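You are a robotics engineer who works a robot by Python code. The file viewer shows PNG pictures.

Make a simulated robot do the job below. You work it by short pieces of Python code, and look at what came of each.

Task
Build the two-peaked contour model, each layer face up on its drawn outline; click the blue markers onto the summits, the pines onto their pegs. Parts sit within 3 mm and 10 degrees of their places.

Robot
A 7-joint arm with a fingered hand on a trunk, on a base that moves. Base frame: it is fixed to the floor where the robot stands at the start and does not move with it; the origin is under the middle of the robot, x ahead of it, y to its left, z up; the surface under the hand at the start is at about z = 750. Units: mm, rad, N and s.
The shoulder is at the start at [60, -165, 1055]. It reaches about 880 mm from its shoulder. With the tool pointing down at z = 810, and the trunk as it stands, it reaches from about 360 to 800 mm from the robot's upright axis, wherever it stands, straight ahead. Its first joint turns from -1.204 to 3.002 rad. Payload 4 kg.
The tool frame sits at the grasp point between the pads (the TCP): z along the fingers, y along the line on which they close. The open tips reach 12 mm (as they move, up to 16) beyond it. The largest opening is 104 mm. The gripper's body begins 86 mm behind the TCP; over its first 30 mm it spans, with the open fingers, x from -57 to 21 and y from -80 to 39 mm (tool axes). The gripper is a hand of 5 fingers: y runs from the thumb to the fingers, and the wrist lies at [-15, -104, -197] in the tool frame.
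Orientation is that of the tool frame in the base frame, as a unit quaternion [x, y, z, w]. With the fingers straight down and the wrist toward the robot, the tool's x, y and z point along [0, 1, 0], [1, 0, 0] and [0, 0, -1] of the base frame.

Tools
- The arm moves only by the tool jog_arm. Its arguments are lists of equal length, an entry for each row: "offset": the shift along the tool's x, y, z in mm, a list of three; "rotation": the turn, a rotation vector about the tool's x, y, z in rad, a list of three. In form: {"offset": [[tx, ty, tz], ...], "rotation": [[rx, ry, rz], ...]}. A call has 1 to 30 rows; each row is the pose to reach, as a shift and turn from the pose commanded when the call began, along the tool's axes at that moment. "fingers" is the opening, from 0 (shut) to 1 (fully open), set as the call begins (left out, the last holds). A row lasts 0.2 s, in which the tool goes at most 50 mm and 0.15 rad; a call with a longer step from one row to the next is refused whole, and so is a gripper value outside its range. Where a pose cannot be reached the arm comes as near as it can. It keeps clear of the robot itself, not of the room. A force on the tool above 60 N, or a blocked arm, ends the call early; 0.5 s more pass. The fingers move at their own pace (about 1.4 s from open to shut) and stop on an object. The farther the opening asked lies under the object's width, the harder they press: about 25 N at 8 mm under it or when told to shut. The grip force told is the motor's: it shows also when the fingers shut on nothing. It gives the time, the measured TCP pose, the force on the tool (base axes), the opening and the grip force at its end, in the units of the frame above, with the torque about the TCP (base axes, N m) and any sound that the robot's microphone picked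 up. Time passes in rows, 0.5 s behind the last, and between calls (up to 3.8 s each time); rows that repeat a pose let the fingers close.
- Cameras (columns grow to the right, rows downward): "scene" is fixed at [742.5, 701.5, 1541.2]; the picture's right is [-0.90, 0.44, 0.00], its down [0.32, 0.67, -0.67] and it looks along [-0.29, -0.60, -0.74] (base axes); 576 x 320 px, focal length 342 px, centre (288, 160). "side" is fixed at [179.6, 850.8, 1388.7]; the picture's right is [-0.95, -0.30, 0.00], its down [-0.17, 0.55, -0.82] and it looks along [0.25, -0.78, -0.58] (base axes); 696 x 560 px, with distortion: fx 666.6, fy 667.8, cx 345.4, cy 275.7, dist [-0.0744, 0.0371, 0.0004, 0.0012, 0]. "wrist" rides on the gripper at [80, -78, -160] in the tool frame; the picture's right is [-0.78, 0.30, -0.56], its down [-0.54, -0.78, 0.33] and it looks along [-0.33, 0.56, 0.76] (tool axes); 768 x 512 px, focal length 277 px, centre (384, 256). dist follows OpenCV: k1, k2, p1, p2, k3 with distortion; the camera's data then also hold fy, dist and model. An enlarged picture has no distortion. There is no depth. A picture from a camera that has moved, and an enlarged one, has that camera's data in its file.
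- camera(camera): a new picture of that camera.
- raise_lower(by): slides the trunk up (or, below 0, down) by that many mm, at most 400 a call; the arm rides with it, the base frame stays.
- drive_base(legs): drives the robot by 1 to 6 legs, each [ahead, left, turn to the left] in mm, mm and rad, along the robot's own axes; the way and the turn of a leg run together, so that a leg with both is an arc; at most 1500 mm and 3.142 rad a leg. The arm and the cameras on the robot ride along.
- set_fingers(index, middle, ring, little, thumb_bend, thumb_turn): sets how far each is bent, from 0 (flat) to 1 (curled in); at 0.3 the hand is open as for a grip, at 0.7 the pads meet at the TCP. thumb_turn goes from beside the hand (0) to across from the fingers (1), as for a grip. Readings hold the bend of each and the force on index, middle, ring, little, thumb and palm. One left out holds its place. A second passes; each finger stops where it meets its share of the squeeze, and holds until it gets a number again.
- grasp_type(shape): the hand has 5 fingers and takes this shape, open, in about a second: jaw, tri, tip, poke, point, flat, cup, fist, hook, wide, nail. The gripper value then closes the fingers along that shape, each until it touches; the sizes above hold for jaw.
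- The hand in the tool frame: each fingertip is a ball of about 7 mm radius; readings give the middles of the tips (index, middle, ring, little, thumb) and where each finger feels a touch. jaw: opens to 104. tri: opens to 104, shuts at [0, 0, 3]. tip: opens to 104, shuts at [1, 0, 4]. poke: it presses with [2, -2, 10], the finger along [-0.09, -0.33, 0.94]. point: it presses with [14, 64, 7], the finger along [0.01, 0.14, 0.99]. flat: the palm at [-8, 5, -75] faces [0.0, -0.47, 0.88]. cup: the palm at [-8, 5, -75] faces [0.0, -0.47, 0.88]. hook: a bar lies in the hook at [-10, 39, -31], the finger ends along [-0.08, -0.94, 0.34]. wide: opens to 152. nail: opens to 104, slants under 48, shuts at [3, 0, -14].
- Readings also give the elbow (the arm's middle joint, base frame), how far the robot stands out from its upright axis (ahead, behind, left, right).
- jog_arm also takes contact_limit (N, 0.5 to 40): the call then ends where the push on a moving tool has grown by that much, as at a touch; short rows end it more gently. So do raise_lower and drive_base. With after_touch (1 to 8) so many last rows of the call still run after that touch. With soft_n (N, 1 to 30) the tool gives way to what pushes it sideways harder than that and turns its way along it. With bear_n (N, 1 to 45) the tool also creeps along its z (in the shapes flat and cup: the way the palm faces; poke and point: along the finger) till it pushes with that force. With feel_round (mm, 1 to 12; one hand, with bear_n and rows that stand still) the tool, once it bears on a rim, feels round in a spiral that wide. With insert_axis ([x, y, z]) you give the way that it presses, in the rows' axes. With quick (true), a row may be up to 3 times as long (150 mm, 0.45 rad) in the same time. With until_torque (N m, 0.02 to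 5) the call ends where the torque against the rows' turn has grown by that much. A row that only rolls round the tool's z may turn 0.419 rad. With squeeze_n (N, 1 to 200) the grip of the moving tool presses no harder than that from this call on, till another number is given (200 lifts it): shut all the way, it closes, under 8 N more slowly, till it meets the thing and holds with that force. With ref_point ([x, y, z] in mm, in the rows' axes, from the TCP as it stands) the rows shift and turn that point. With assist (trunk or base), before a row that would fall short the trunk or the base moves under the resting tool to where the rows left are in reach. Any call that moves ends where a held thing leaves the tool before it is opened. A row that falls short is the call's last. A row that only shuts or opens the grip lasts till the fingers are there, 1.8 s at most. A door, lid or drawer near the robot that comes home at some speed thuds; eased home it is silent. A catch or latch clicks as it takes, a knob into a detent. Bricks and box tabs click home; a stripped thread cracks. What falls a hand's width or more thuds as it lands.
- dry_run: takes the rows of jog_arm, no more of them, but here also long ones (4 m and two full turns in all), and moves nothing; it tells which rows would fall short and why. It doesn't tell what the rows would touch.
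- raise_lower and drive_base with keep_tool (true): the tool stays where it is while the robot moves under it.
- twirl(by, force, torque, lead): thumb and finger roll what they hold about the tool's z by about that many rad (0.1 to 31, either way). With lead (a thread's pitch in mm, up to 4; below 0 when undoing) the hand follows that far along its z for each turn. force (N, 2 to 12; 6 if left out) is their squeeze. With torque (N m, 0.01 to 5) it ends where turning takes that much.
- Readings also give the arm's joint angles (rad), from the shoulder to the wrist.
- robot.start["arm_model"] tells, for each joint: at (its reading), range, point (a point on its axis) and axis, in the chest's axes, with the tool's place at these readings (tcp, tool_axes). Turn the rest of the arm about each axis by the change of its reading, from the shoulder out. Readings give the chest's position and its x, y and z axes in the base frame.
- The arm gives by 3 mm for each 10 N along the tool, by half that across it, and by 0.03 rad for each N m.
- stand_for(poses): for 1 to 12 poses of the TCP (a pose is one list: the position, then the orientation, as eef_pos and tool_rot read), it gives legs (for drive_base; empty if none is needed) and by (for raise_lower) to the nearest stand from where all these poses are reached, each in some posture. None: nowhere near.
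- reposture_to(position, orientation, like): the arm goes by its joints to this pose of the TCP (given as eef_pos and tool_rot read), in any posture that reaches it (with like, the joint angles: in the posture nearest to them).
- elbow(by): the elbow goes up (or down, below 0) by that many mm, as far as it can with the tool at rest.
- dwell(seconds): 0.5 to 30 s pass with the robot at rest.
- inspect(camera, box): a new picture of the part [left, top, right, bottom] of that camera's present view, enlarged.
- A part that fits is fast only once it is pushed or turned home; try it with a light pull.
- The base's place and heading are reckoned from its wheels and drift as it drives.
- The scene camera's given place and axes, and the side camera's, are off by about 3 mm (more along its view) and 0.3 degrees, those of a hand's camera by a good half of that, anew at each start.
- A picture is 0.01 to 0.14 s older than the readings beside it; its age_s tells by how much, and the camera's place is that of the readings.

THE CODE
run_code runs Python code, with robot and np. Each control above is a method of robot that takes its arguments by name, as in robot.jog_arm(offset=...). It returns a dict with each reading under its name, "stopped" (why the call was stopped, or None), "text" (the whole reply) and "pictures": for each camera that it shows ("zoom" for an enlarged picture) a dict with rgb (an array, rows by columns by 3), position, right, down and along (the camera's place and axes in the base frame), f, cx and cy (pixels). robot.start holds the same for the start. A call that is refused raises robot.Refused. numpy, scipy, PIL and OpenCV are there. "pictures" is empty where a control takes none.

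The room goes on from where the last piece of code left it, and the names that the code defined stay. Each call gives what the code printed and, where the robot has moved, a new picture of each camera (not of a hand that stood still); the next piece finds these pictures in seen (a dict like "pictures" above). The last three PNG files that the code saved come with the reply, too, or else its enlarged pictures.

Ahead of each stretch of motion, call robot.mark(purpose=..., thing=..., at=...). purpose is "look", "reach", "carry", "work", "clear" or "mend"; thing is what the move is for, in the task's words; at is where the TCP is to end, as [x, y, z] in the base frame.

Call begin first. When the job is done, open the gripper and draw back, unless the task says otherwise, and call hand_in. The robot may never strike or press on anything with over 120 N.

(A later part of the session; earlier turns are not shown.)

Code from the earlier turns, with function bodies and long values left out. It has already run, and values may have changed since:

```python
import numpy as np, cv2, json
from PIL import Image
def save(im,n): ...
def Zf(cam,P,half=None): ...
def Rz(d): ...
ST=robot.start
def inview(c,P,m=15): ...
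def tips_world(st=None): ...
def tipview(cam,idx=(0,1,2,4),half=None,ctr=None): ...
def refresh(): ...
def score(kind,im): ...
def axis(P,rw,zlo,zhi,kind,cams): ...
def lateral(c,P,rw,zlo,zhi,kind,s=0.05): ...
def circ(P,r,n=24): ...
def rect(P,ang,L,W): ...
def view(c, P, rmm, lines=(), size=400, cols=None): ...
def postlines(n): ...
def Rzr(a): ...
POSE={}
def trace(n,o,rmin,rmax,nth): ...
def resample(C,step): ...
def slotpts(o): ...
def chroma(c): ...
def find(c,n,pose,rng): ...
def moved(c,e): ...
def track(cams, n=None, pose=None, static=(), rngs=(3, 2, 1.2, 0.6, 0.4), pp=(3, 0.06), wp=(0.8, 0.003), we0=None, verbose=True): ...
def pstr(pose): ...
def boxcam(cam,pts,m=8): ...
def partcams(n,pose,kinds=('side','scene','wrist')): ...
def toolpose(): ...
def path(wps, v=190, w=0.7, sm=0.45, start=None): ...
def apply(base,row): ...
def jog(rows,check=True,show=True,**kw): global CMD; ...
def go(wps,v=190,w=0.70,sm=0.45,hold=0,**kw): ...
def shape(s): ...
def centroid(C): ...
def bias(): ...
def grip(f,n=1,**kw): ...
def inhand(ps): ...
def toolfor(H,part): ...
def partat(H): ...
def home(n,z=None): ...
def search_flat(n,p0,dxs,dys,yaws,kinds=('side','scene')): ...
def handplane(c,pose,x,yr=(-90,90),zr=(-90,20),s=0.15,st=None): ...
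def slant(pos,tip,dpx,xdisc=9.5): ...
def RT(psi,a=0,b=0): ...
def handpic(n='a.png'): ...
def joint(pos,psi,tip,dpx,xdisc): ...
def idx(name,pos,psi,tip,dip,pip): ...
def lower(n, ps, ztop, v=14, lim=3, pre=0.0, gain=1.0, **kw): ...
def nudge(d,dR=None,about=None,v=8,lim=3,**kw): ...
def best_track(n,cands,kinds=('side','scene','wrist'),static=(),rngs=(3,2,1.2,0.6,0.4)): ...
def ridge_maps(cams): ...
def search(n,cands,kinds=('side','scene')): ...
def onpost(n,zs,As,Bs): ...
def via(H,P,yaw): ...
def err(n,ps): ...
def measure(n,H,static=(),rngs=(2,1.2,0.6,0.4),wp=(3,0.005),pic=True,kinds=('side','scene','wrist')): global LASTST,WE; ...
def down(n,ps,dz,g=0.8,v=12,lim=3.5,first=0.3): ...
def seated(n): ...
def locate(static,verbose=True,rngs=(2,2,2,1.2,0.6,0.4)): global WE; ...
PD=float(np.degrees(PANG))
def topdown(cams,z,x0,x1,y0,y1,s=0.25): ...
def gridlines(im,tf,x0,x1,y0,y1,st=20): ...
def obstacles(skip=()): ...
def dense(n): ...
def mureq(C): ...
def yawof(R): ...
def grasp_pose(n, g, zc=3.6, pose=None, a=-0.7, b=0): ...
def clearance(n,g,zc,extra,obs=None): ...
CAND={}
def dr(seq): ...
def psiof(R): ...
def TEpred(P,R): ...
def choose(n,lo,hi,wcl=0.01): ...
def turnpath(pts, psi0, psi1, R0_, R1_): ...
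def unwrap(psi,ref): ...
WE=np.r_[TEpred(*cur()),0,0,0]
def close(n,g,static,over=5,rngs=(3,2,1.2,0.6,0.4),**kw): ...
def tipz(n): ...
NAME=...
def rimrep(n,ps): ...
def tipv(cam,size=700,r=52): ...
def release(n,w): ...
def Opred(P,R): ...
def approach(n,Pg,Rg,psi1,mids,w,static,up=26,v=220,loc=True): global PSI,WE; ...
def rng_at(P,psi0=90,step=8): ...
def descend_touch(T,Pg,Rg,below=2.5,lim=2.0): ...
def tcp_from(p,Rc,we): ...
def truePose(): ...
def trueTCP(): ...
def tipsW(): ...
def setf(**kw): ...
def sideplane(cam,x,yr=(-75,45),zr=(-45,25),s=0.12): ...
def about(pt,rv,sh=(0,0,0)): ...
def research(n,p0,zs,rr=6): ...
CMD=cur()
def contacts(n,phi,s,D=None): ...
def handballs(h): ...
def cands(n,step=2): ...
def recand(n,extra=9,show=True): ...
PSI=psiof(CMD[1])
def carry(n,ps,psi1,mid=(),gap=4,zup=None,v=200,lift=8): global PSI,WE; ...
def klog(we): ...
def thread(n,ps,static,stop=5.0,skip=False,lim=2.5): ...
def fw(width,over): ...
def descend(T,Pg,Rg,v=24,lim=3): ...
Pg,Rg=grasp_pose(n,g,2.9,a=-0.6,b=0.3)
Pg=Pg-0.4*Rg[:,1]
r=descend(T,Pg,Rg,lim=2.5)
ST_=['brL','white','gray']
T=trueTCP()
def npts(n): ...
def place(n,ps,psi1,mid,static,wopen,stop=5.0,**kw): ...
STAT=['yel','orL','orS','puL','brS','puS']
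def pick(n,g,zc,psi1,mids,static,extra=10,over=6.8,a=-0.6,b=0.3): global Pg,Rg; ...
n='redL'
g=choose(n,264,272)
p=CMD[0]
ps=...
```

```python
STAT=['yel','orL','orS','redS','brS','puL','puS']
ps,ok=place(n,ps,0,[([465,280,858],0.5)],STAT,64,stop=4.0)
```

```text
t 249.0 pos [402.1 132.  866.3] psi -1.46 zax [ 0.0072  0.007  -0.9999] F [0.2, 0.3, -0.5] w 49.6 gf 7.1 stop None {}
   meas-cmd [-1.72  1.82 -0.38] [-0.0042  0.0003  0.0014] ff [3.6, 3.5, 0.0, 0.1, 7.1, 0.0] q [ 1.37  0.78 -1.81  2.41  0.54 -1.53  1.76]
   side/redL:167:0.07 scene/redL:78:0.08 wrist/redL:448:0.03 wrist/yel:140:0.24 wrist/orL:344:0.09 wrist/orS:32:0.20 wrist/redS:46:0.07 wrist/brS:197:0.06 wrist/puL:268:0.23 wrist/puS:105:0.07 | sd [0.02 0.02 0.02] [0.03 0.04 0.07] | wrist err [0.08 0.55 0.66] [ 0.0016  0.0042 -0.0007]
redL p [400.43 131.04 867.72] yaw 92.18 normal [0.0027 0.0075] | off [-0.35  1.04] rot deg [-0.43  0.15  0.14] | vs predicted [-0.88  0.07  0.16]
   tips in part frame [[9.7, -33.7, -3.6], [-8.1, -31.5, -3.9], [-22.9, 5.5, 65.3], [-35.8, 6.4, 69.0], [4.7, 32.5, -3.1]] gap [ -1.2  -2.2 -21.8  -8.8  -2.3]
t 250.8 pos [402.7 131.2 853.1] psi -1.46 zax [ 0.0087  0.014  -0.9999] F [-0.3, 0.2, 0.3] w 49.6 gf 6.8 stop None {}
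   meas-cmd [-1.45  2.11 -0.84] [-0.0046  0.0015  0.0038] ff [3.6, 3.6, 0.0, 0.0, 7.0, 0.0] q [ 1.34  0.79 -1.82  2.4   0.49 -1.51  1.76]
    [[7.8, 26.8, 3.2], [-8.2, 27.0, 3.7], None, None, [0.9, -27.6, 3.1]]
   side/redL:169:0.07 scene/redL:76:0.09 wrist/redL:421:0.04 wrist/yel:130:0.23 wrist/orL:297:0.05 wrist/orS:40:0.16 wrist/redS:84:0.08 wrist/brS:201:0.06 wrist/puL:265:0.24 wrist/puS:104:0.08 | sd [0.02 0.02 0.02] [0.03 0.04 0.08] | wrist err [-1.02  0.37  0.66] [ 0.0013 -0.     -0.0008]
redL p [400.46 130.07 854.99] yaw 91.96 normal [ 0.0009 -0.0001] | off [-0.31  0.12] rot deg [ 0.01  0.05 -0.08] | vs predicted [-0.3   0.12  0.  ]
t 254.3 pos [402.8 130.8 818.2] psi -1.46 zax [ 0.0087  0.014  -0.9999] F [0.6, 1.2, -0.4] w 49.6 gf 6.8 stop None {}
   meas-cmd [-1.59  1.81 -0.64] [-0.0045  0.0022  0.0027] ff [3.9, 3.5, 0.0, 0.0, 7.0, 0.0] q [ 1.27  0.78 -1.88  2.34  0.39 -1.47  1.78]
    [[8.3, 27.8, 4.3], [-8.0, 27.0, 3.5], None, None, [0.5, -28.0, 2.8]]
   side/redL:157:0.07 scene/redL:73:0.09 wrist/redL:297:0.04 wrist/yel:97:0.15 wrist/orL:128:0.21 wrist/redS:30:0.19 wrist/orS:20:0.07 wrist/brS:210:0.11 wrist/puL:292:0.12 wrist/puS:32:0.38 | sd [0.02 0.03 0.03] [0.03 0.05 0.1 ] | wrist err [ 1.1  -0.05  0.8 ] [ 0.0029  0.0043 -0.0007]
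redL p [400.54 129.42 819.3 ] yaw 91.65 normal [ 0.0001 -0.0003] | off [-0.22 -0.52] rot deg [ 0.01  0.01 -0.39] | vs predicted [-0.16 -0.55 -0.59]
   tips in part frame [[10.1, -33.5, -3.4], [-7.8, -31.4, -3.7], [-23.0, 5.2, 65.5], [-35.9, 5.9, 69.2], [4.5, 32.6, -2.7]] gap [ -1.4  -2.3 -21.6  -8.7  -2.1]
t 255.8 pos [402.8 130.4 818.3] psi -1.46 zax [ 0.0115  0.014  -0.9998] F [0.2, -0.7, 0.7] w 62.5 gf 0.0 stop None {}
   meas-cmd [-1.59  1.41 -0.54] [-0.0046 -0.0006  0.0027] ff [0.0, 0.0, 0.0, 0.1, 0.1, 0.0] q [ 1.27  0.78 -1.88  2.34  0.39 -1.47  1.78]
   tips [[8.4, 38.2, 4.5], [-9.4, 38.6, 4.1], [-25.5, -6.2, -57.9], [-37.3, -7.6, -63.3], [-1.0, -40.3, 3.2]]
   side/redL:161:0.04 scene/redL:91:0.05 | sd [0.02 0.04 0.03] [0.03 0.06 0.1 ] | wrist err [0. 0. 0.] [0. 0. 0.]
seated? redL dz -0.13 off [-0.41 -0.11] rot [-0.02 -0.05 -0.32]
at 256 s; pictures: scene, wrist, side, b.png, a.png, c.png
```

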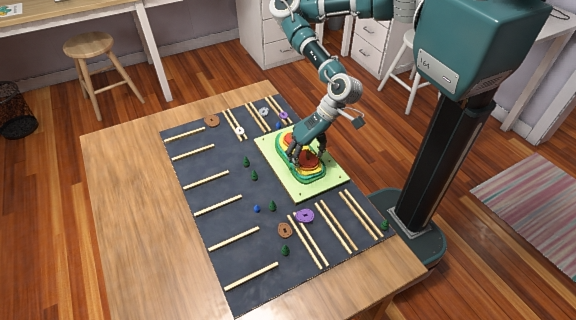

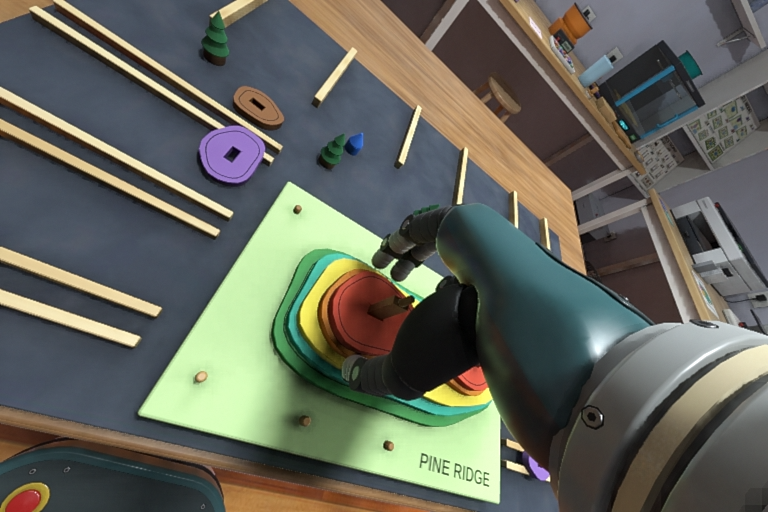

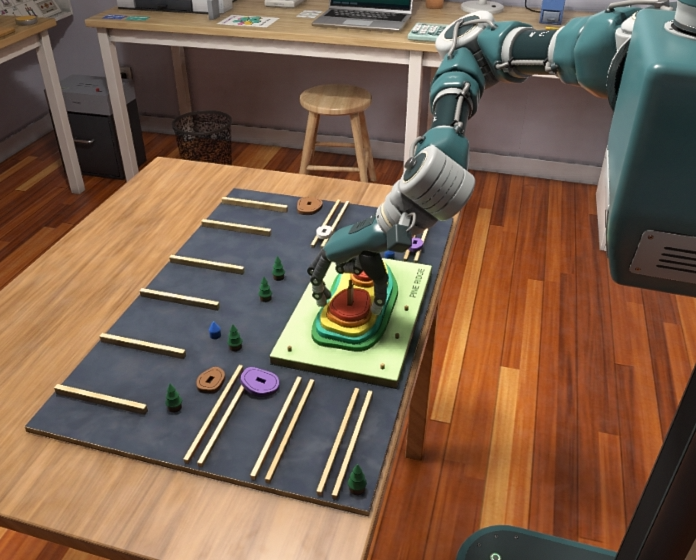

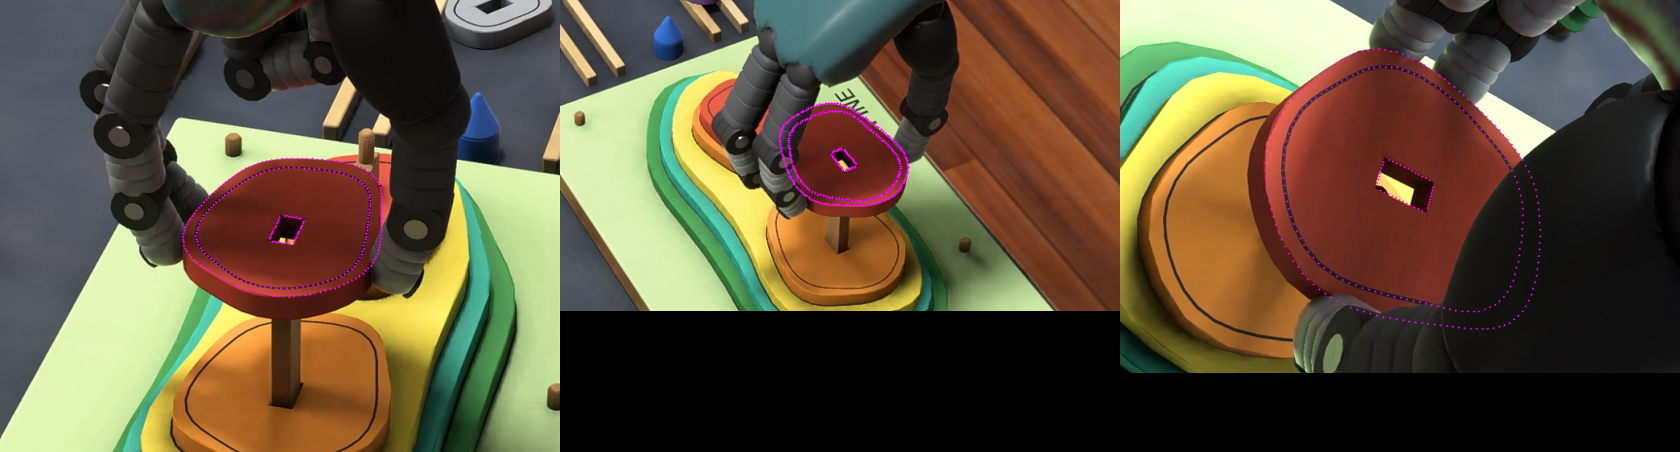

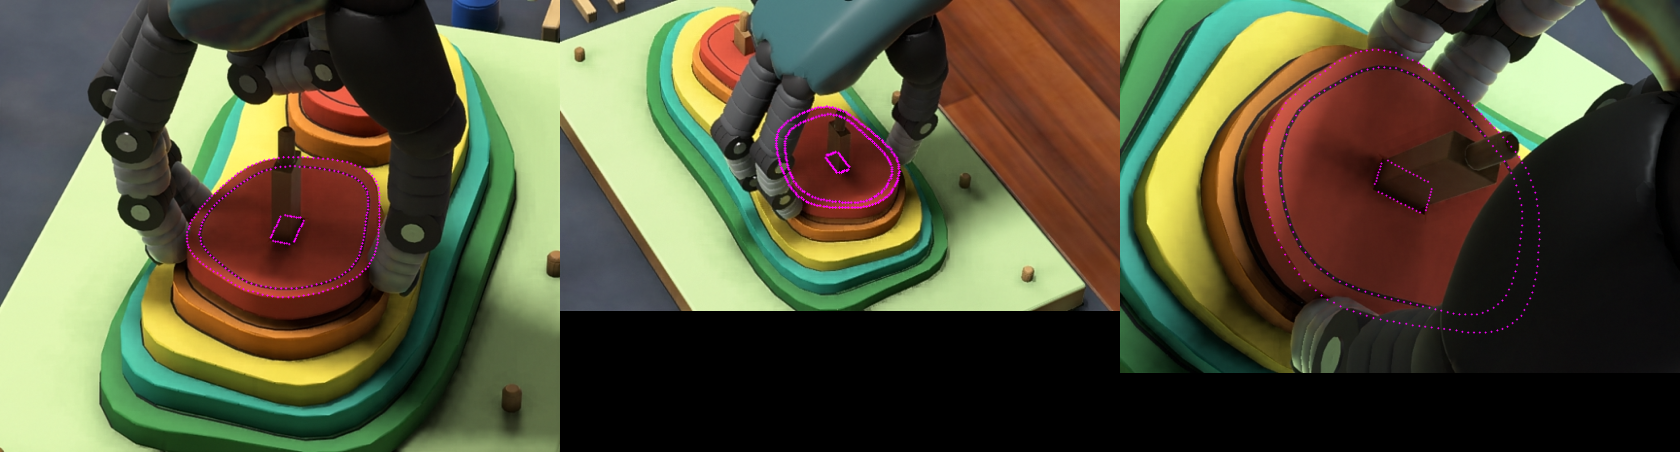

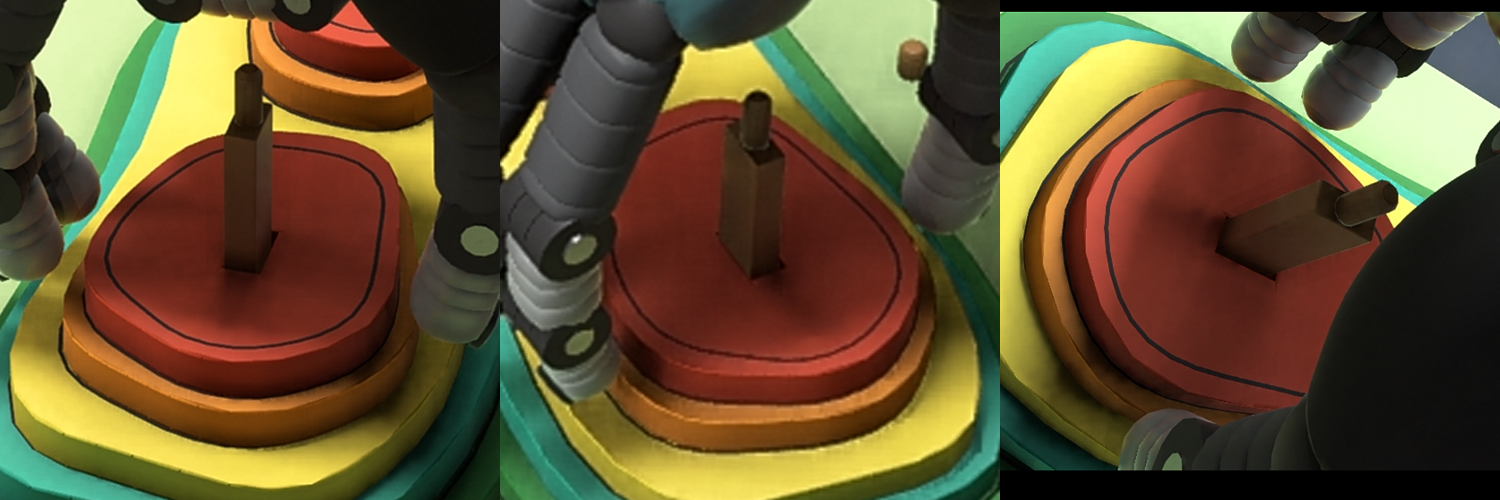

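```python
for m in('brL','brS','puL','gray','puS','white'):
    q,_,_=track(partcams(m,POSE[m],('side','scene')),m,POSE[m],rngs=(2,1.2,0.6,0.4),verbose=False)
    print(m,pstr(q),'moved',np.round(q[0]-POSE[m][0],2)); recand(m,7)
```

```text
0.1 normals -15 21 6 0.9 rail
   phi 274 pick 94 place 6 s 0.0 w 39.2 mu 0.02 dy 0.4 normals -17 15 0 3.5 rail
   phi 282 pick 102 place 14 s 0.0 w 39.4 mu 0.06 dy 0.2 normals -17 17 -5 6.5 rail
   phi 338 pick 158 place 70 s -3.0 w 49.0 mu 0.10 dy 0.3 normals -22 20 -8 -1.2 rail
   phi 348 pick 168 place 80 s -2.0 w 49.8 mu 0.01 dy 0.2 normals -22 22 -1 -1.5 rail
   phi 358 pick 178 place 90 s -1.0 w 49.8 mu 0.02 dy -0.1 normals -19 17 -1 -0.9 rail
gray p [ 412.25 -170.96  768.85] yaw 54.00 normal [ 0.0022 -0.0015] moved [0.4  1.06 0.96]
   phi 8 pick 62 place 100 s 0.0 w 41.2 mu 0.00 dy -0.2 normals -21 20 -0 -6.1 rail
   phi 10 pick 64 place 102 s 0.0 w 41.2 mu 0.04 dy -0.3 normals -19 19 2 -6.0 rail
   phi 22 pick 76 place 114 s 1.0 w 40.2 mu 0.12 dy 0.1 normals -19 17 8 -5.9 rail
   phi 46 pick 100 place 138 s 3.0 w 35.9 mu 0.16 dy -0.3 normals -32 25 9 3.1 rail
   phi 50 pick 104 place 142 s 4.0 w 35.3 mu 0.11 dy 0.2 normals -24 27 9 1.2 rail
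   phi 60 pick 114 place 152 s 5.0 w 34.2 mu 0.13 dy 0.0 normals -27 30 10 -4.2 rail
   phi 76 pick 130 place 168 s 5.0 w 32.8 mu 0.14 dy -0.6 normals -13 19 11 -6.0 rail
   phi 88 pick 142 place 180 s 0.0 w 33.1 mu 0.02 dy -0.8 normals -6 4 -0 -6.1 rail
   phi 90 pick 144 place 182 s 0.0 w 33.0 mu 0.01 dy -0.3 normals -6 3 4 -6.1 rail
   phi 106 pick 160 place 198 s -7.0 w 32.9 mu 0.17 dy 0.9 normals -21 18 -13 -5.9 rail
   phi 110 pick 164 place 202 s -7.0 w 33.2 mu 0.16 dy 0.9 normals -26 19 -12 -6.0 rail
   phi 128 pick 182 place 220 s -6.0 w 35.4 mu 0.13 dy 0.2 normals -31 23 -10 -5.9 rail
   phi 130 pick 184 place 222 s -6.0 w 35.5 mu 0.14 dy -0.1 normals -31 27 -10 -5.8 rail
   phi 140 pick 194 place 232 s -4.0 w 36.8 mu 0.19 dy 0.1 normals -25 29 -12 -5.5 rail
   phi 158 pick 212 place 250 s -1.0 w 40.0 mu 0.18 dy 0.2 normals -19 24 -11 -6.0 rail
   phi 168 pick 222 place 260 s -1.0 w 41.1 mu 0.04 dy -0.4 normals -17 15 -5 -6.1 rail
   phi 174 pick 228 place 266 s 0.0 w 41.3 mu 0.00 dy 0.0 normals -22 22 0 -6.0 rail
   phi 182 pick 236 place -86 s 1.0 w 41.1 mu 0.01 dy 0.4 normals -20 19 -1 -5.9 rail
   phi 196 pick -110 place -72 s 2.0 w 40.3 mu 0.09 dy -0.1 normals -28 21 4 1.4 rail
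   phi 202 pick -104 place -66 s 3.0 w 39.7 mu 0.12 dy -0.0 normals -26 27 9 5.5 rail
   phi 210 pick -96 place -58 s 4.0 w 38.8 mu 0.15 dy -0.2 normals -25 29 11 10.1 rail
   phi 258 pick -48 place -10 s 1.0 w 32.3 mu 0.19 dy 0.2 normals -14 16 13 -6.1 rail
   phi 268 pick -38 place 0 s -1.0 w 31.8 mu 0.02 dy -0.9 normals -23 22 1 -5.9 rail
   phi 276 pick -30 place 8 s 0.0 w 31.7 mu 0.02 dy -0.3 normals -24 16 -4 -5.9 rail
   phi 280 pick -26 place 12 s -1.0 w 31.6 mu 0.07 dy -0.8 normals -25 22 -6 -6.1 rail
   phi 328 pick 22 place 60 s -3.0 w 38.8 mu 0.19 dy 0.5 normals -25 16 -14 -6.2 rail
   phi 338 pick 32 place 70 s -3.0 w 39.9 mu 0.08 dy -0.3 normals -31 26 -6 -6.0 rail
   phi 344 pick 38 place 76 s -2.0 w 40.4 mu 0.07 dy 0.0 normals -23 27 -3 -5.8 rail
   phi 350 pick 44 place 82 s -1.0 w 40.6 mu 0.02 dy 0.3 normals -23 26 1 -6.0 rail
puS p [ 360.2  -119.41  775.96] yaw 92.46 normal [-0.0045  0.0012] moved [-0.08  0.18  0.01]
   phi 0 pick 92 place 92 s 0.0 w 31.5 mu 0.05 dy 0.5 normals -35 31 0 -1.9 rail
   phi 12 pick 104 place 104 s 2.0 w 31.2 mu 0.04 dy 0.1 normals -34 33 -2 -1.9 rail
   phi 26 pick 118 place 118 s 5.0 w 30.8 mu 0.04 dy 0.5 normals -27 40 6 -1.6 rail
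   phi 30 pick 122 place 122 s 5.0 w 30.6 mu 0.19 dy -0.3 normals -29 34 14 -1.0 rail
   phi 78 pick 170 place 170 s 2.0 w 25.3 mu 0.12 dy 0.3 normals -21 19 9 0.4 rail
   phi 88 pick 180 place 180 s 1.0 w 24.9 mu 0.02 dy 0.0 normals -19 21 3 2.0 rail
   phi 92 pick 184 place 184 s 0.0 w 24.9 mu 0.02 dy -0.5 normals -19 18 0 1.9 rail
   phi 100 pick 192 place 192 s 0.0 w 25.0 mu 0.05 dy 0.1 normals -18 18 -4 0.7 rail
   phi 110 pick 202 place 202 s -1.0 w 25.6 mu 0.17 dy 0.2 normals -20 19 -12 -1.0 rail
   phi 138 pick 230 place 230 s -1.0 w 28.8 mu 0.18 dy 0.7 normals -31 30 -13 -2.0 rail
   phi 146 pick 238 place 238 s -1.0 w 29.4 mu 0.17 dy 0.0 normals -32 29 -13 -1.9 rail
   phi 152 pick -116 place 244 s 0.0 w 30.1 mu 0.09 dy 0.6 normals -32 29 -6 -1.9 rail
   phi 168 pick -100 place 260 s 1.0 w 31.8 mu 0.13 dy 0.3 normals -24 36 -4 -1.8 rail
   phi 176 pick -92 place 268 s 1.0 w 32.5 mu 0.12 dy 0.3 normals -14 30 -1 -2.0 rail
   phi 188 pick -80 place -80 s 0.0 w 33.0 mu 0.02 dy 0.3 normals -17 20 3 -2.0 rail
   phi 192 pick -76 place -76 s -1.0 w 32.9 mu 0.06 dy -0.1 normals -19 17 3 -1.9 rail
   phi 200 pick -68 place -68 s -2.0 w 32.1 mu 0.14 dy -0.6 normals -36 15 2 -1.9 rail
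   phi 226 pick -42 place -42 s 1.0 w 27.4 mu 0.16 dy 0.5 normals -32 41 13 -2.0 rail
   phi 230 pick -38 place -38 s 1.0 w 27.1 mu 0.12 dy -0.1 normals -29 31 10 -2.0 rail
   phi 240 pick -28 place -28 s 2.0 w 26.4 mu 0.09 dy -0.2 normals -29 35 9 -2.0 rail
   phi 250 pick -18 place -18 s 3.0 w 25.6 mu 0.07 dy 0.1 normals -25 39 9 -1.4 rail
   phi 266 pick -2 place -2 s 0.0 w 25.8 mu 0.02 dy -0.8 normals -14 13 4 1.7 rail
   phi 272 pick 4 place 4 s -1.0 w 25.8 mu 0.01 dy -0.2 normals -10 10 -3 1.9 rail
   phi 280 pick 12 place 12 s -3.0 w 25.7 mu 0.04 dy 0.3 normals -14 13 -6 0.4 rail
   phi 290 pick 22 place 22 s -4.0 w 25.9 mu 0.05 dy 0.8 normals -22 17 -7 -1.4 rail
   phi 300 pick 32 place 32 s -6.0 w 26.0 mu 0.18 dy -0.5 normals -25 23 -13 -2.0 rail
   phi 338 pick 70 place 70 s -3.0 w 31.5 mu 0.16 dy 0.6 normals -26 23 -12 -1.8 rail
   phi 346 pick 78 place 78 s -3.0 w 31.8 mu 0.03 dy -0.3 normals -38 27 -3 -1.9 rail
   phi 350 pick 82 place 82 s -2.0 w 32.0 mu 0.03 dy 0.1 normals -29 28 -2 -1.9 rail
white p [ 523.15 -108.5   775.84] yaw 91.99 normal [0.0188 0.0067] moved [ 0.01 -0.05 -0.09]
   phi 8 pick 100 place 100 s 0.0 w 32.1 mu 0.01 dy 0.5 normals -21 29 3 -1.8 rail
   phi 10 pick 102 place 102 s 0.0 w 32.1 mu 0.01 dy 0.3 normals -21 29 4 -1.6 rail
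   phi 22 pick 114 place 114 s 1.0 w 31.0 mu 0.19 dy 0.6 normals -27 28 13 -1.9 rail
   phi 44 pick 136 place 136 s 3.0 w 27.8 mu 0.14 dy 0.2 normals -33 33 8 -2.0 rail
   phi 56 pick 148 place 148 s 4.0 w 26.7 mu 0.14 dy -0.1 normals -28 33 11 -2.0 rail
   phi 68 pick 160 place 160 s 5.0 w 25.4 mu 0.17 dy -0.0 normals -23 33 14 -1.2 rail
   phi 74 pick 166 place 166 s 4.0 w 25.4 mu 0.05 dy -0.8 normals -18 26 7 0.1 rail
   phi 88 pick 180 place 180 s 0.0 w 25.8 mu 0.02 dy -0.3 normals -9 8 -0 2.2 rail
   phi 92 pick 184 place 184 s -1.0 w 25.8 mu 0.04 dy 0.3 normals -9 6 -0 2.2 rail
   phi 106 pick 198 place 198 s -5.0 w 25.2 mu 0.04 dy 0.4 normals -28 20 -6 -0.0 rail
   phi 112 pick 204 place 204 s -5.0 w 25.5 mu 0.13 dy 0.4 normals -27 24 -11 -1.1 rail
   phi 128 pick 220 place 220 s -4.0 w 26.8 mu 0.13 dy 0.0 normals -35 31 -10 -2.0 rail
   phi 130 pick 222 place 222 s -4.0 w 26.9 mu 0.12 dy -0.2 normals -30 31 -7 -1.9 rail
   phi 158 pick -110 place 250 s 0.0 w 31.1 mu 0.14 dy 0.9 normals -21 31 -7 -1.9 rail
   phi 168 pick -100 place 260 s -1.0 w 31.8 mu 0.05 dy -0.8 normals -28 22 -6 -1.8 rail
   phi 178 pick -90 place -90 s 0.0 w 31.9 mu 0.01 dy -0.6 normals -35 23 -4 -2.0 rail
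   phi 184 pick -84 place -84 s 1.0 w 31.8 mu 0.02 dy -0.2 normals -30 27 -1 -1.9 rail
   phi 190 pick -78 place -78 s 2.0 w 31.6 mu 0.05 dy 0.2 normals -30 27 2 -2.0 rail
   phi 202 pick -66 place -66 s 3.0 w 30.9 mu 0.12 dy -0.0 normals -30 29 7 -2.0 rail
   phi 212 pick -56 place -56 s 3.0 w 30.2 mu 0.12 dy -0.7 normals -18 29 11 -1.3 rail
   phi 258 pick -10 place -10 s 1.0 w 24.6 mu 0.10 dy 0.0 normals -22 23 9 -0.8 rail
   phi 264 pick -4 place -4 s 1.0 w 24.3 mu 0.03 dy 0.2 normals -22 27 5 0.0 rail
   phi 270 pick 2 place 2 s 1.0 w 24.2 mu 0.05 dy 0.3 normals -22 23 -3 0.8 rail
   phi 280 pick 12 place 12 s 0.0 w 24.5 mu 0.09 dy -0.4 normals -21 22 -7 -0.5 rail
   phi 338 pick 70 place 70 s -2.0 w 30.8 mu 0.05 dy 0.8 normals -27 31 -2 -1.9 rail
   phi 344 pick 76 place 76 s -2.0 w 31.1 mu 0.03 dy 0.3 normals -29 31 -2 -2.0 rail
   phi 358 pick 90 place 90 s -1.0 w 31.9 mu 0.04 dy 0.1 normals -20 30 1 -1.9 rail
at 256 s; pictures: 1656_zoom.png, 1657_zoom.png, 1658_zoom.png
```

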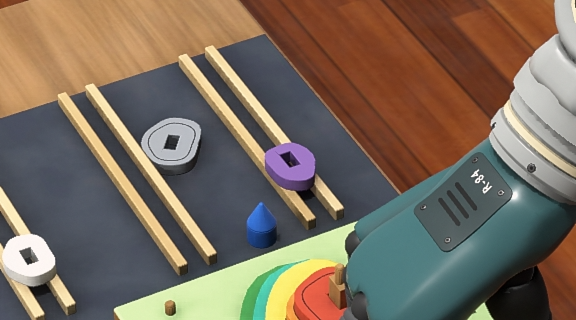

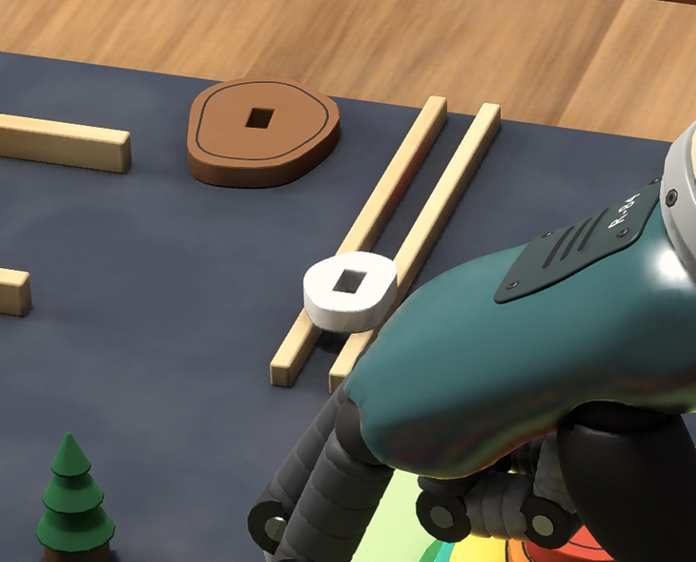

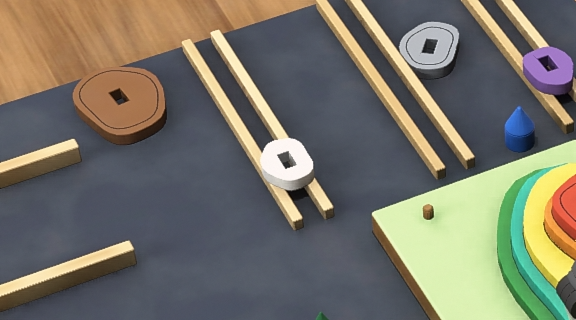

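```python
def showc(n,clmin=0.5,mumax=0.2):
    y0=yawof(POSE[n][1]); groups={}
    for g in CAND[n]:
        if g['cl'][0]<clmin or g['mu']>mumax: continue
        key=g['phi']//8; sc=g['mu']+0.05*abs(g['dy'])+0.004*abs(g['s'])-0.02*min(g['cl'][0],2)
        if key not in groups or sc<groups[key][0]: groups[key]=(sc,g)
    for sc,g in groups.values(): print('   phi',g['phi'],'pick',round((g['phi']+y0+120)%360-120),'place',round((g['phi']+PD+90)%360-90),'s',g['s'],'w %.1f mu %.2f dy %.1f normals %.0f %.0f %.0f'%(g['w'],g['mu'],g['dy'],g['ni'],g['nm'],g['nt']),g['cl'][0],g['cl'][1])
for m in('brL','brS','puL'):
    q,_,_=track(partcams(m,POSE[m],('side','scene')),m,POSE[m],rngs=(2,1.2,0.6,0.4),verbose=False)
    print(m,pstr(q),'moved',np.round(q[0]-POSE[m][0],2)); showc(m,0)
save(view(Zf('side',POSE['brL'][0]),POSE['brL'][0],60,size=600),'a.png')
```

```text
brL p [ 588.3  -208.01  767.76] yaw -81.27 normal [-0.0009  0.0008] moved [-0.02 -0.1  -0.12]
   phi 2 pick -79 place 94 s -1.0 w 58.8 mu 0.01 dy 0.1 normals -15 22 1 33.2 rail
   phi 10 pick -71 place 102 s 0.0 w 58.6 mu 0.02 dy 0.0 normals -16 21 1 28.8 rail
   phi 18 pick -63 place 110 s 1.0 w 58.2 mu 0.10 dy -0.0 normals -13 16 8 22.5 rail
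   phi 24 pick -57 place 116 s 0.0 w 57.8 mu 0.13 dy -0.9 normals -15 14 9 19.5 rail
   phi 54 pick -27 place 146 s 4.0 w 50.4 mu 0.18 dy 0.3 normals -20 19 12 8.1 rail
   phi 62 pick -19 place 154 s 4.0 w 49.4 mu 0.09 dy -0.4 normals -17 19 7 6.8 rail
   phi 70 pick -11 place 162 s 6.0 w 48.3 mu 0.11 dy 0.4 normals -20 21 8 5.8 rail
   phi 74 pick -7 place 166 s 5.0 w 48.2 mu 0.03 dy -0.6 normals -12 19 4 5.7 rail
   phi 84 pick 3 place 176 s 6.0 w 47.5 mu 0.02 dy -0.1 normals -13 21 3 5.9 rail
   phi 88 pick 7 place 180 s 5.0 w 47.6 mu 0.02 dy -0.4 normals -16 11 -1 6.0 rail
   phi 98 pick 17 place 190 s 1.0 w 47.9 mu 0.03 dy 0.1 normals -2 6 1 2.7 rail
   phi 138 pick 57 place 230 s -7.0 w 54.4 mu 0.12 dy 0.8 normals -23 28 -7 3.0 rail
   phi 144 pick 63 place 236 s -6.0 w 55.2 mu 0.08 dy -0.0 normals -26 23 -5 5.6 rail
   phi 152 pick 71 place 244 s -4.0 w 56.0 mu 0.12 dy -0.6 normals -25 25 -7 8.9 rail
   phi 164 pick 83 place 256 s 0.0 w 58.3 mu 0.14 dy -0.2 normals -19 21 -9 13.4 rail
   phi 174 pick 93 place 266 s 2.0 w 59.4 mu 0.03 dy -0.3 normals -11 14 -1 18.4 rail
   phi 176 pick 95 place 268 s 3.0 w 59.4 mu 0.01 dy 0.2 normals -11 13 3 18.8 rail
   phi 184 pick 103 place -84 s 2.0 w 59.4 mu 0.03 dy -0.2 normals -10 7 0 25.3 rail
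   phi 192 pick 111 place -76 s 2.0 w 58.8 mu 0.08 dy -0.2 normals -16 9 3 21.3 rail
   phi 200 pick 119 place -68 s 3.0 w 57.8 mu 0.13 dy -0.2 normals -20 14 7 17.5 rail
   phi 210 pick 129 place -58 s 5.0 w 56.2 mu 0.16 dy -0.4 normals -24 19 10 14.2 rail
   phi 250 pick 169 place -18 s 0.0 w 49.2 mu 0.14 dy -0.9 normals -15 3 7 5.1 rail
   phi 262 pick 181 place -6 s 0.0 w 47.6 mu 0.08 dy 0.6 normals -7 14 7 6.2 rail
   phi 268 pick 187 place 0 s -3.0 w 47.5 mu 0.02 dy -0.3 normals -11 11 3 5.9 rail
   phi 278 pick 197 place 10 s -3.0 w 46.9 mu 0.01 dy -0.3 normals -16 13 -3 5.8 rail
   phi 284 pick 203 place 16 s -2.0 w 47.0 mu 0.03 dy 0.2 normals -22 17 -4 5.8 rail
   phi 288 pick 207 place 20 s -1.0 w 47.3 mu 0.10 dy 0.6 normals -22 20 -8 4.5 rail
   phi 342 pick -99 place 74 s -3.0 w 58.7 mu 0.10 dy 0.8 normals -17 19 -6 17.7 rail
   phi 350 pick -91 place 82 s -3.0 w 59.1 mu 0.00 dy 0.1 normals -19 19 -0 23.3 rail
   phi 354 pick -87 place 86 s -2.0 w 58.9 mu 0.02 dy 0.4 normals -23 21 -0 27.0 rail
brS p [548.   288.08 767.83] yaw -93.55 normal [ 0.0012 -0.0012] moved [ 0.03 -0.05 -0.05]
   phi 2 pick -92 place 94 s -1.0 w 42.1 mu 0.07 dy 0.4 normals -30 27 3 8.9 rail
   phi 14 pick -80 place 106 s 2.0 w 41.2 mu 0.03 dy 0.4 normals -29 26 1 12.7 rail
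   phi 20 pick -74 place 112 s 4.0 w 41.1 mu 0.01 dy 0.9 normals -33 34 1 7.8 rail
   phi 26 pick -68 place 118 s 5.0 w 40.7 mu 0.05 dy 0.2 normals -30 33 3 4.0 rail
   phi 158 pick 64 place 250 s 0.0 w 40.6 mu 0.09 dy 0.1 normals -29 24 -8 3.0 rail
   phi 160 pick 66 place 252 s 0.0 w 40.7 mu 0.14 dy -0.1 normals -26 30 -7 4.0 rail
   phi 170 pick 76 place 262 s 2.0 w 41.9 mu 0.09 dy 0.7 normals -24 30 -5 8.0 pine1
   phi 176 pick 82 place 268 s 2.0 w 42.5 mu 0.07 dy -0.0 normals -22 28 -1 7.5 pine1
   phi 188 pick 94 place -80 s 2.0 w 42.9 mu 0.01 dy 0.1 normals -12 17 3 9.5 pine1
   phi 192 pick 98 place -76 s 1.0 w 43.0 mu 0.02 dy -0.0 normals -10 15 4 8.1 rail
   phi 200 pick 106 place -68 s -1.0 w 42.6 mu 0.15 dy -0.3 normals -22 11 7 2.5 rail
   phi 342 pick -112 place 74 s -4.0 w 42.0 mu 0.15 dy 0.6 normals -15 18 -10 1.0 rail
   phi 346 pick -108 place 78 s -4.0 w 42.2 mu 0.04 dy 0.3 normals -26 19 -5 3.0 rail
   phi 352 pick -102 place 84 s -3.0 w 42.6 mu 0.01 dy 0.4 normals -24 24 -1 5.2 rail
puL p [480.15 272.51 772.43] yaw 179.82 normal [-0.1912 -0.0063] moved [-0.35 -0.12 -0.11]
   phi 62 pick -118 place 154 s 5.0 w 41.8 mu 0.16 dy 0.1 normals -25 22 10 0.2 rail
   phi 70 pick -110 place 162 s 5.0 w 41.0 mu 0.09 dy -0.5 normals -19 19 7 3.8 rail
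   phi 76 pick -104 place 168 s 5.0 w 40.5 mu 0.12 dy -0.6 normals -14 22 10 6.8 rail
   phi 84 pick -96 place 176 s 5.0 w 40.0 mu 0.03 dy -0.3 normals -14 17 4 10.8 rail
   phi 92 pick -88 place 184 s 2.0 w 40.3 mu 0.02 dy -0.2 normals -6 6 1 4.6 rail
   phi 96 pick -84 place 188 s 1.0 w 40.5 mu 0.04 dy 0.5 normals 0 6 -1 2.1 rail
   phi 150 pick -30 place 242 s -4.0 w 46.9 mu 0.15 dy -0.9 normals -27 24 -10 -0.0 rail
   phi 156 pick -24 place 248 s -1.0 w 48.5 mu 0.17 dy 0.6 normals -21 26 -10 0.5 rail
   phi 164 pick -16 place 256 s 0.0 w 49.7 mu 0.07 dy -0.1 normals -19 25 -2 0.4 rail
   phi 198 pick 18 place -70 s 3.0 w 49.1 mu 0.09 dy 0.2 normals -23 15 4 0.7 rail
   phi 204 pick 24 place -64 s 3.0 w 48.5 mu 0.08 dy -0.7 normals -26 20 4 1.2 rail
   phi 208 pick 28 place -60 s 5.0 w 47.8 mu 0.13 dy 0.3 normals -24 23 9 0.8 rail
   phi 270 pick 90 place 2 s 0.0 w 39.4 mu 0.04 dy 0.2 normals -16 16 3 1.7 rail
   phi 274 pick 94 place 6 s 0.0 w 39.2 mu 0.02 dy 0.4 normals -17 15 0 3.5 rail
   phi 282 pick 102 place 14 s 0.0 w 39.4 mu 0.06 dy 0.2 normals -17 17 -5 6.5 rail
   phi 288 pick 108 place 20 s 1.0 w 40.0 mu 0.19 dy 0.8 normals -20 19 -13 3.1 rail
at 256 s; pictures: a.png
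```

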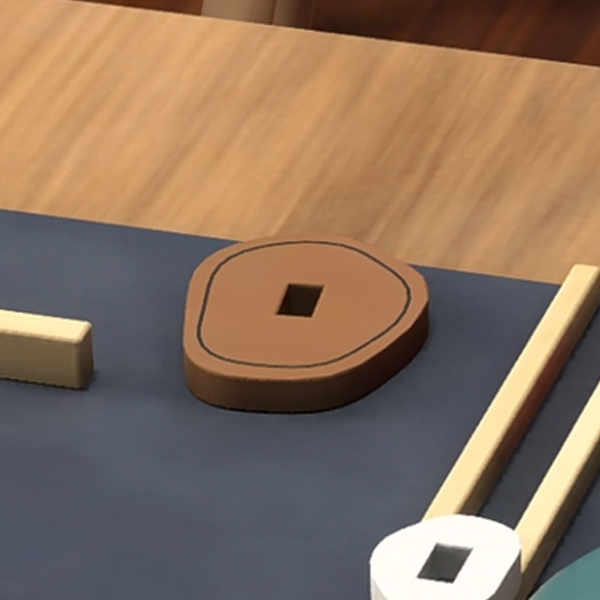

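```python
def matgrasp(n,g,psi1,mids,static,extra=8,over=5.0,zt=771.8,a=-0.6,b=0.6):
    global Pg,Rg
    Pg,Rg=grasp_pose(n,g,0,a=a,b=b); Pg[2]=zt; Pg=Pg-0.3*Rg[:,1]
    T=approach(n,Pg,Rg,psi1,mids,g['w']+extra,[n]+static,up=24)
    if ST['stopped'] or np.abs(Pg-T+[0,0,24]).max()>6: print('check approach'); return None
    T_,R_=truePose(); Rc=Rg@R_.T@CMD[1]; d=Pg-T_; p=CMD[0]
    r=go([(p+d*[1,1,0.45],Rc,24),(p+d+[0,0,2.5],Rc,24),(p+d,Rc,8)],sm=0.3,hold=2,contact_limit=6); print(r.get('touch'),r.get('mean force'))
    locate([n]+static); T=trueTCP(); print('left',Pg-T); rimrep(n,POSE[n])
    if r['stopped'] or np.abs(Pg-T).max()>2.3: print('check before closing'); return None
    return matclose(n,g,static,over)
def matclose(n,g,static,over):
    T=trueTCP(); fz=(ST.get('mean force') or ST['force'])[2]; dz=np.clip((1.3-fz)/2.0,-1.5,0.7) if fz>0.5 else np.clip(T[2]-771.7,0.5,1.5)
    dy=np.clip((Pg-T)@CMD[1][:,1],-1.5,1.5); dy=dy*(abs(dy)>0.6)
    r=jog(np.array([[0,dy*0.6,dz*0.6,0,0,0]]+[[0,dy,dz,0,0,0]]*6),fingers=fw(g['w'],over)); print(r['fingertips'][:2],r['fingertips'][4],r.get('touch'),r.get('mean force'))
    ps=measure(n,inhand(research(n,POSE[n],[767.9],3)),static=static,rngs=(3,2,1.2,0.6,0.4)); rimrep(n,ps); return ps
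n='brL'; g=choose(n,86,92); p=CMD[0]
ps=matgrasp(n,g,7,[(p+[0,0,46],0,150),(p+[14,-12,62],0.05),([490,-20,872],0.4),([560,-150,838],0.8)],['white','gray'],extra=8.5)
```

```text
brL {'phi': 88.0, 's': 5.0, 'dy': -0.41, 'mu': 0.02, 'w': 47.62, 'yc': -0.38, 'nt': -1.43, 'ni': -15.87, 'nm': 11.5, 'cl': (np.float64(6.0), np.str_('rail'))}
t 259.7 pos [ 591.7 -215.6  795.3] psi 6.81 zax [ 0.008   0.009  -0.9999] F [0.4, -1.0, -1.2] w 55.2 gf 0.1 stop None {}
   meas-cmd [0.37 0.32 0.56] [-0.0027  0.0012 -0.0032] ff [0.0, 0.0, 0.1, 0.1, 0.1, 0.0] q [ 1.41  1.18 -1.9   1.38  1.5  -0.44  0.15]
   wrist/brL:246:0.06 wrist/white:102:0.11 | sd [3. 3. 3.] [3.44 3.44 3.44] | wrist err [-0.58  0.94 -0.51] [-0.0038  0.0002  0.    ]
   TCP error by wrist camera [-0.62  0.34 -0.27] 348
   to go [ -0.3    1.13 -24.58] [[8.9, 35.0, 3.8], [-8.7, 34.8, 3.5], [-25.5, -7.5, -55.7], [-36.4, -7.3, -61.1], [-0.3, -34.6, 3.3]]
t 261.9 pos [ 590.5 -214.5  770.9] psi 6.97 zax [ 0.0048  0.0145 -0.9999] F [0.7, -0.9, 1.3] w 54.9 gf 0.0 stop None {}
   meas-cmd [-0.53  0.29  0.74] [-0.0042  0.0036 -0.0015] ff [0.1, 0.0, 0.0, 0.0, 0.9, 0.1] q [ 1.36  1.16 -1.9   1.34  1.52 -0.39  0.14]
[None, None, None, None, [3.8, -39.7, 12.1]] [-0.08, 0.22, 0.8]
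   wrist/brL:238:0.06 wrist/white:101:0.11 | sd [3. 3. 3.] [3.44 3.44 3.44] | wrist err [-0.3   1.63  0.33] [-0.0017 -0.0011  0.001 ]
   TCP error by wrist camera [-0.05  1.44  0.54] 339
left [ 0.25261297 -0.73171501 -0.50293143]
   tips in part frame [[-3.5, 34.3, 1.1], [14.1, 33.5, 1.2], [30.1, -10.0, 59.8], [41.0, -10.2, 65.0], [3.3, -35.6, 0.8]] gap [ 4.6  3.7 -2.3  7.7  3.7]
t 263.9 pos [ 590.  -214.   771.1] psi 6.97 zax [ 0.0048  0.0145 -0.9999] F [0.0, -1.1, 2.5] w 41.9 gf 1.8 stop None {}
   meas-cmd [-1.04  0.78  1.19] [-0.0042  0.0036 -0.0015] ff [1.7, 1.8, 0.0, 0.1, 5.1, 0.1] q [ 1.36  1.16 -1.9   1.34  1.52 -0.39  0.14]
[[7.9, 27.8, 4.1], [-9.8, 27.8, 4.2]] [0.2, -30.2, 3.1] [[7.9, 21.4, 5.2], [-9.0, 23.1, 4.7], None, None, [1.2, -28.0, 5.6]] [-0.35, -0.39, 2.47]
   side/brL:173:0.03 scene/brL:135:0.08 wrist/brL:216:0.05 wrist/white:101:0.11 | sd [0.02 0.04 0.02] [0.03 0.06 0.08] | wrist err [-0.32  1.64  0.28] [-0.0016 -0.0007  0.0005]
brL p [ 586.71 -206.91  767.77] yaw -83.46 normal [0.0001 0.0002] | off [ 185.95 -336.86] rot deg [-1.000e-02 -1.000e-02 -1.755e+02] | vs predicted [-0.11 -0.5  -0.13]
   tips in part frame [[-3.3, 28.0, 0.9], [14.4, 28.1, 0.6], [30.8, -7.1, 66.8], [41.7, -6.9, 72.0], [4.9, -30.0, 1.3]] gap [-1.7 -1.5 -3.   7.3 -2. ]
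at 264 s; pictures: scene, wrist, side, a.png
```

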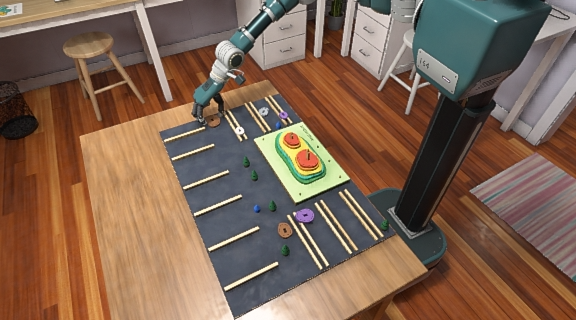

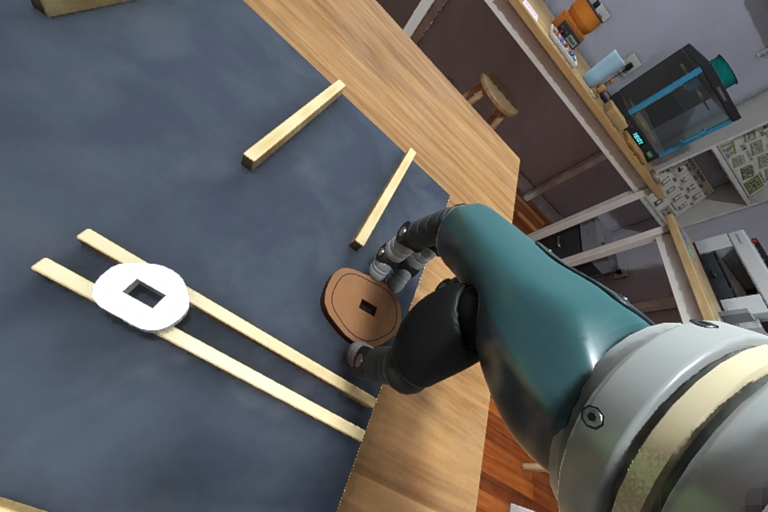

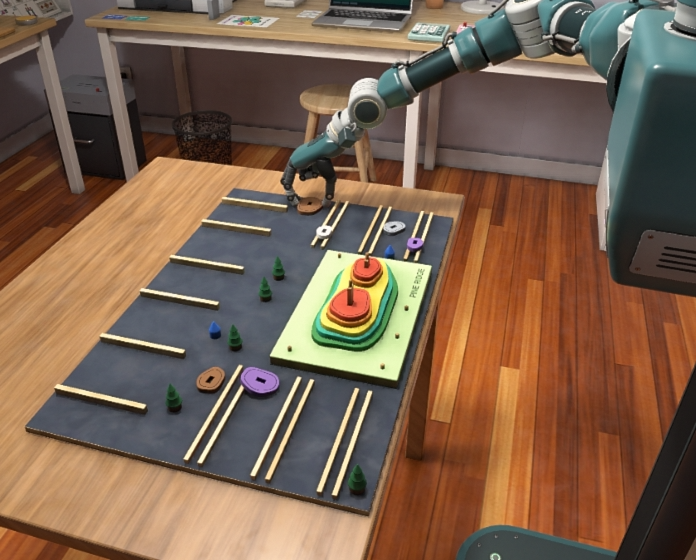

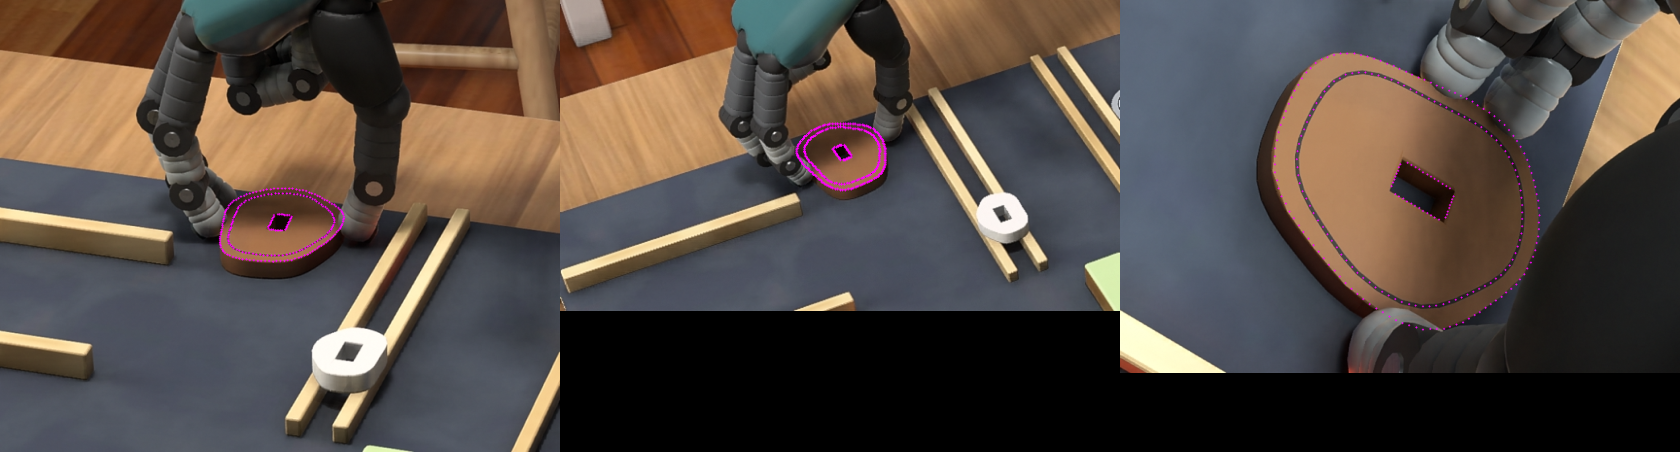

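```python
def reseat(n,g,ps,xy,ztop,dpsi,static,tip=0.010,over=8.1,clear=3.0,via_=None):
    global PSI
    T_,R_=truePose(); O=T_-CMD[0]; O[2]=0.6; H=inhand(ps); p,R=CMD
    q=apply(CMD,about([0,-32,12],[tip,0,0],[0,0,0.3])); R1=Rz(dpsi)@q[1]
    tgt=np.array([xy[0],xy[1],ztop+12.1+clear])-O
    robot.mark(purpose='carry',thing=NAME[n],at=(home(n)[0]).tolist())
    wps=[(q[0],q[1],2),(p+[0,0,4],q[1],20),(np.r_[p[:2],tgt[2]+1.5],q[1],80)]+([(np.r_[via_,tgt[2]+1]-O*[1,1,0],Rz(dpsi/2)@q[1],130)] if via_ is not None else [])+[(tgt,R1,130)]
    r=go(wps,sm=0.3); PSI+=dpsi; print(r['fingertips'][:2],r['fingertips'][4],r.get('touch'))
    if r['stopped'] or r['finger forces'][4]<0.6: print('check hold'); return None
    r=go([(tgt-[0,0,clear+4.6],R1,16)],sm=0.3); print(r.get('touch'))
    p0=partat(H); ps=measure(n,inhand(research(n,p0,[ztop+8])),static=static,rngs=(3,2,1.2,0.6,0.4)); rimrep(n,ps)
    L=(tipsW()-ps[0])@ps[1]
    if L[[0,1,4],2].max()>-1.2 or npts(n)<150: print('check depth'); return None
    r=grip(fw(g['w'],over),2); print(r.get('touch'))
    ps=measure(n,inhand(ps),static=static,pic=False); rimrep(n,ps); return ps
ps=reseat(n,g,ps,(528,-203),767.9,0,['white','gray'])
```

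```text
t 266.0 pos [ 530.8 -204.2  782.7] psi 6.97 zax [-0.0012  0.0198 -0.9998] F [0.0, -0.1, 1.6] w 38.5 gf 1.4 stop None {}
   meas-cmd [-0.78  1.82  0.3 ] [ 0.0024 -0.0003 -0.0016] ff [0.4, 0.2, 0.1, 0.0, 1.4, 0.1] q [ 1.36  1.33 -1.89  1.6   1.27 -0.42  0.36]
[[9.0, 24.7, 4.3], [-8.4, 24.7, 3.0]] [-0.7, -25.8, 3.2] [[8.4, 19.7, 4.5], None, None, None, [-0.4, -26.5, 11.0]]
t 267.3 pos [ 530.5 -204.9  777.6] psi 6.97 zax [-0.0025  0.0183 -0.9998] F [-1.4, 0.3, 0.5] w 41.5 gf 0.1 stop stopped in row 4: the held thing left the tool; the commanded pose is now the measured one {}
   meas-cmd [0. 0. 0.] [0. 0. 0.] ff [0.0, 0.0, 0.1, 0.0, 0.4, 0.1] q [ 1.35  1.32 -1.89  1.59  1.26 -0.41  0.37]
[None, None, None, None, [-1.5, -25.3, 8.1]]
   side/brL:7:0.02 scene/brL:14:0.16 wrist/brL:34:0.07 wrist/white:100:0.08 wrist/gray:117:0.16 | sd [0.08 0.11 0.09] [0.15 0.26 0.28] | wrist err [1.48 0.13 0.46] [0.0015 0.0109 0.0005]
brL p [ 526.84 -202.63  775.55] yaw -78.84 normal [ 0.1207 -0.0045] | off [ 125.11 -332.54] rot deg [ -10.3     1.22 -170.49] | vs predicted [-0.82  0.39 -0.35]
   tips in part frame [[-7.7, 29.2, 3.0], [9.9, 29.2, 2.2], [23.3, -14.0, 57.5], [34.3, -17.5, 64.5], [-3.0, -27.1, -2.3]] gap [ 0.3 -1.3 -5.6  5.3 -4.3]
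check depth
at 267 s; pictures: scene, wrist, side, a.png
```

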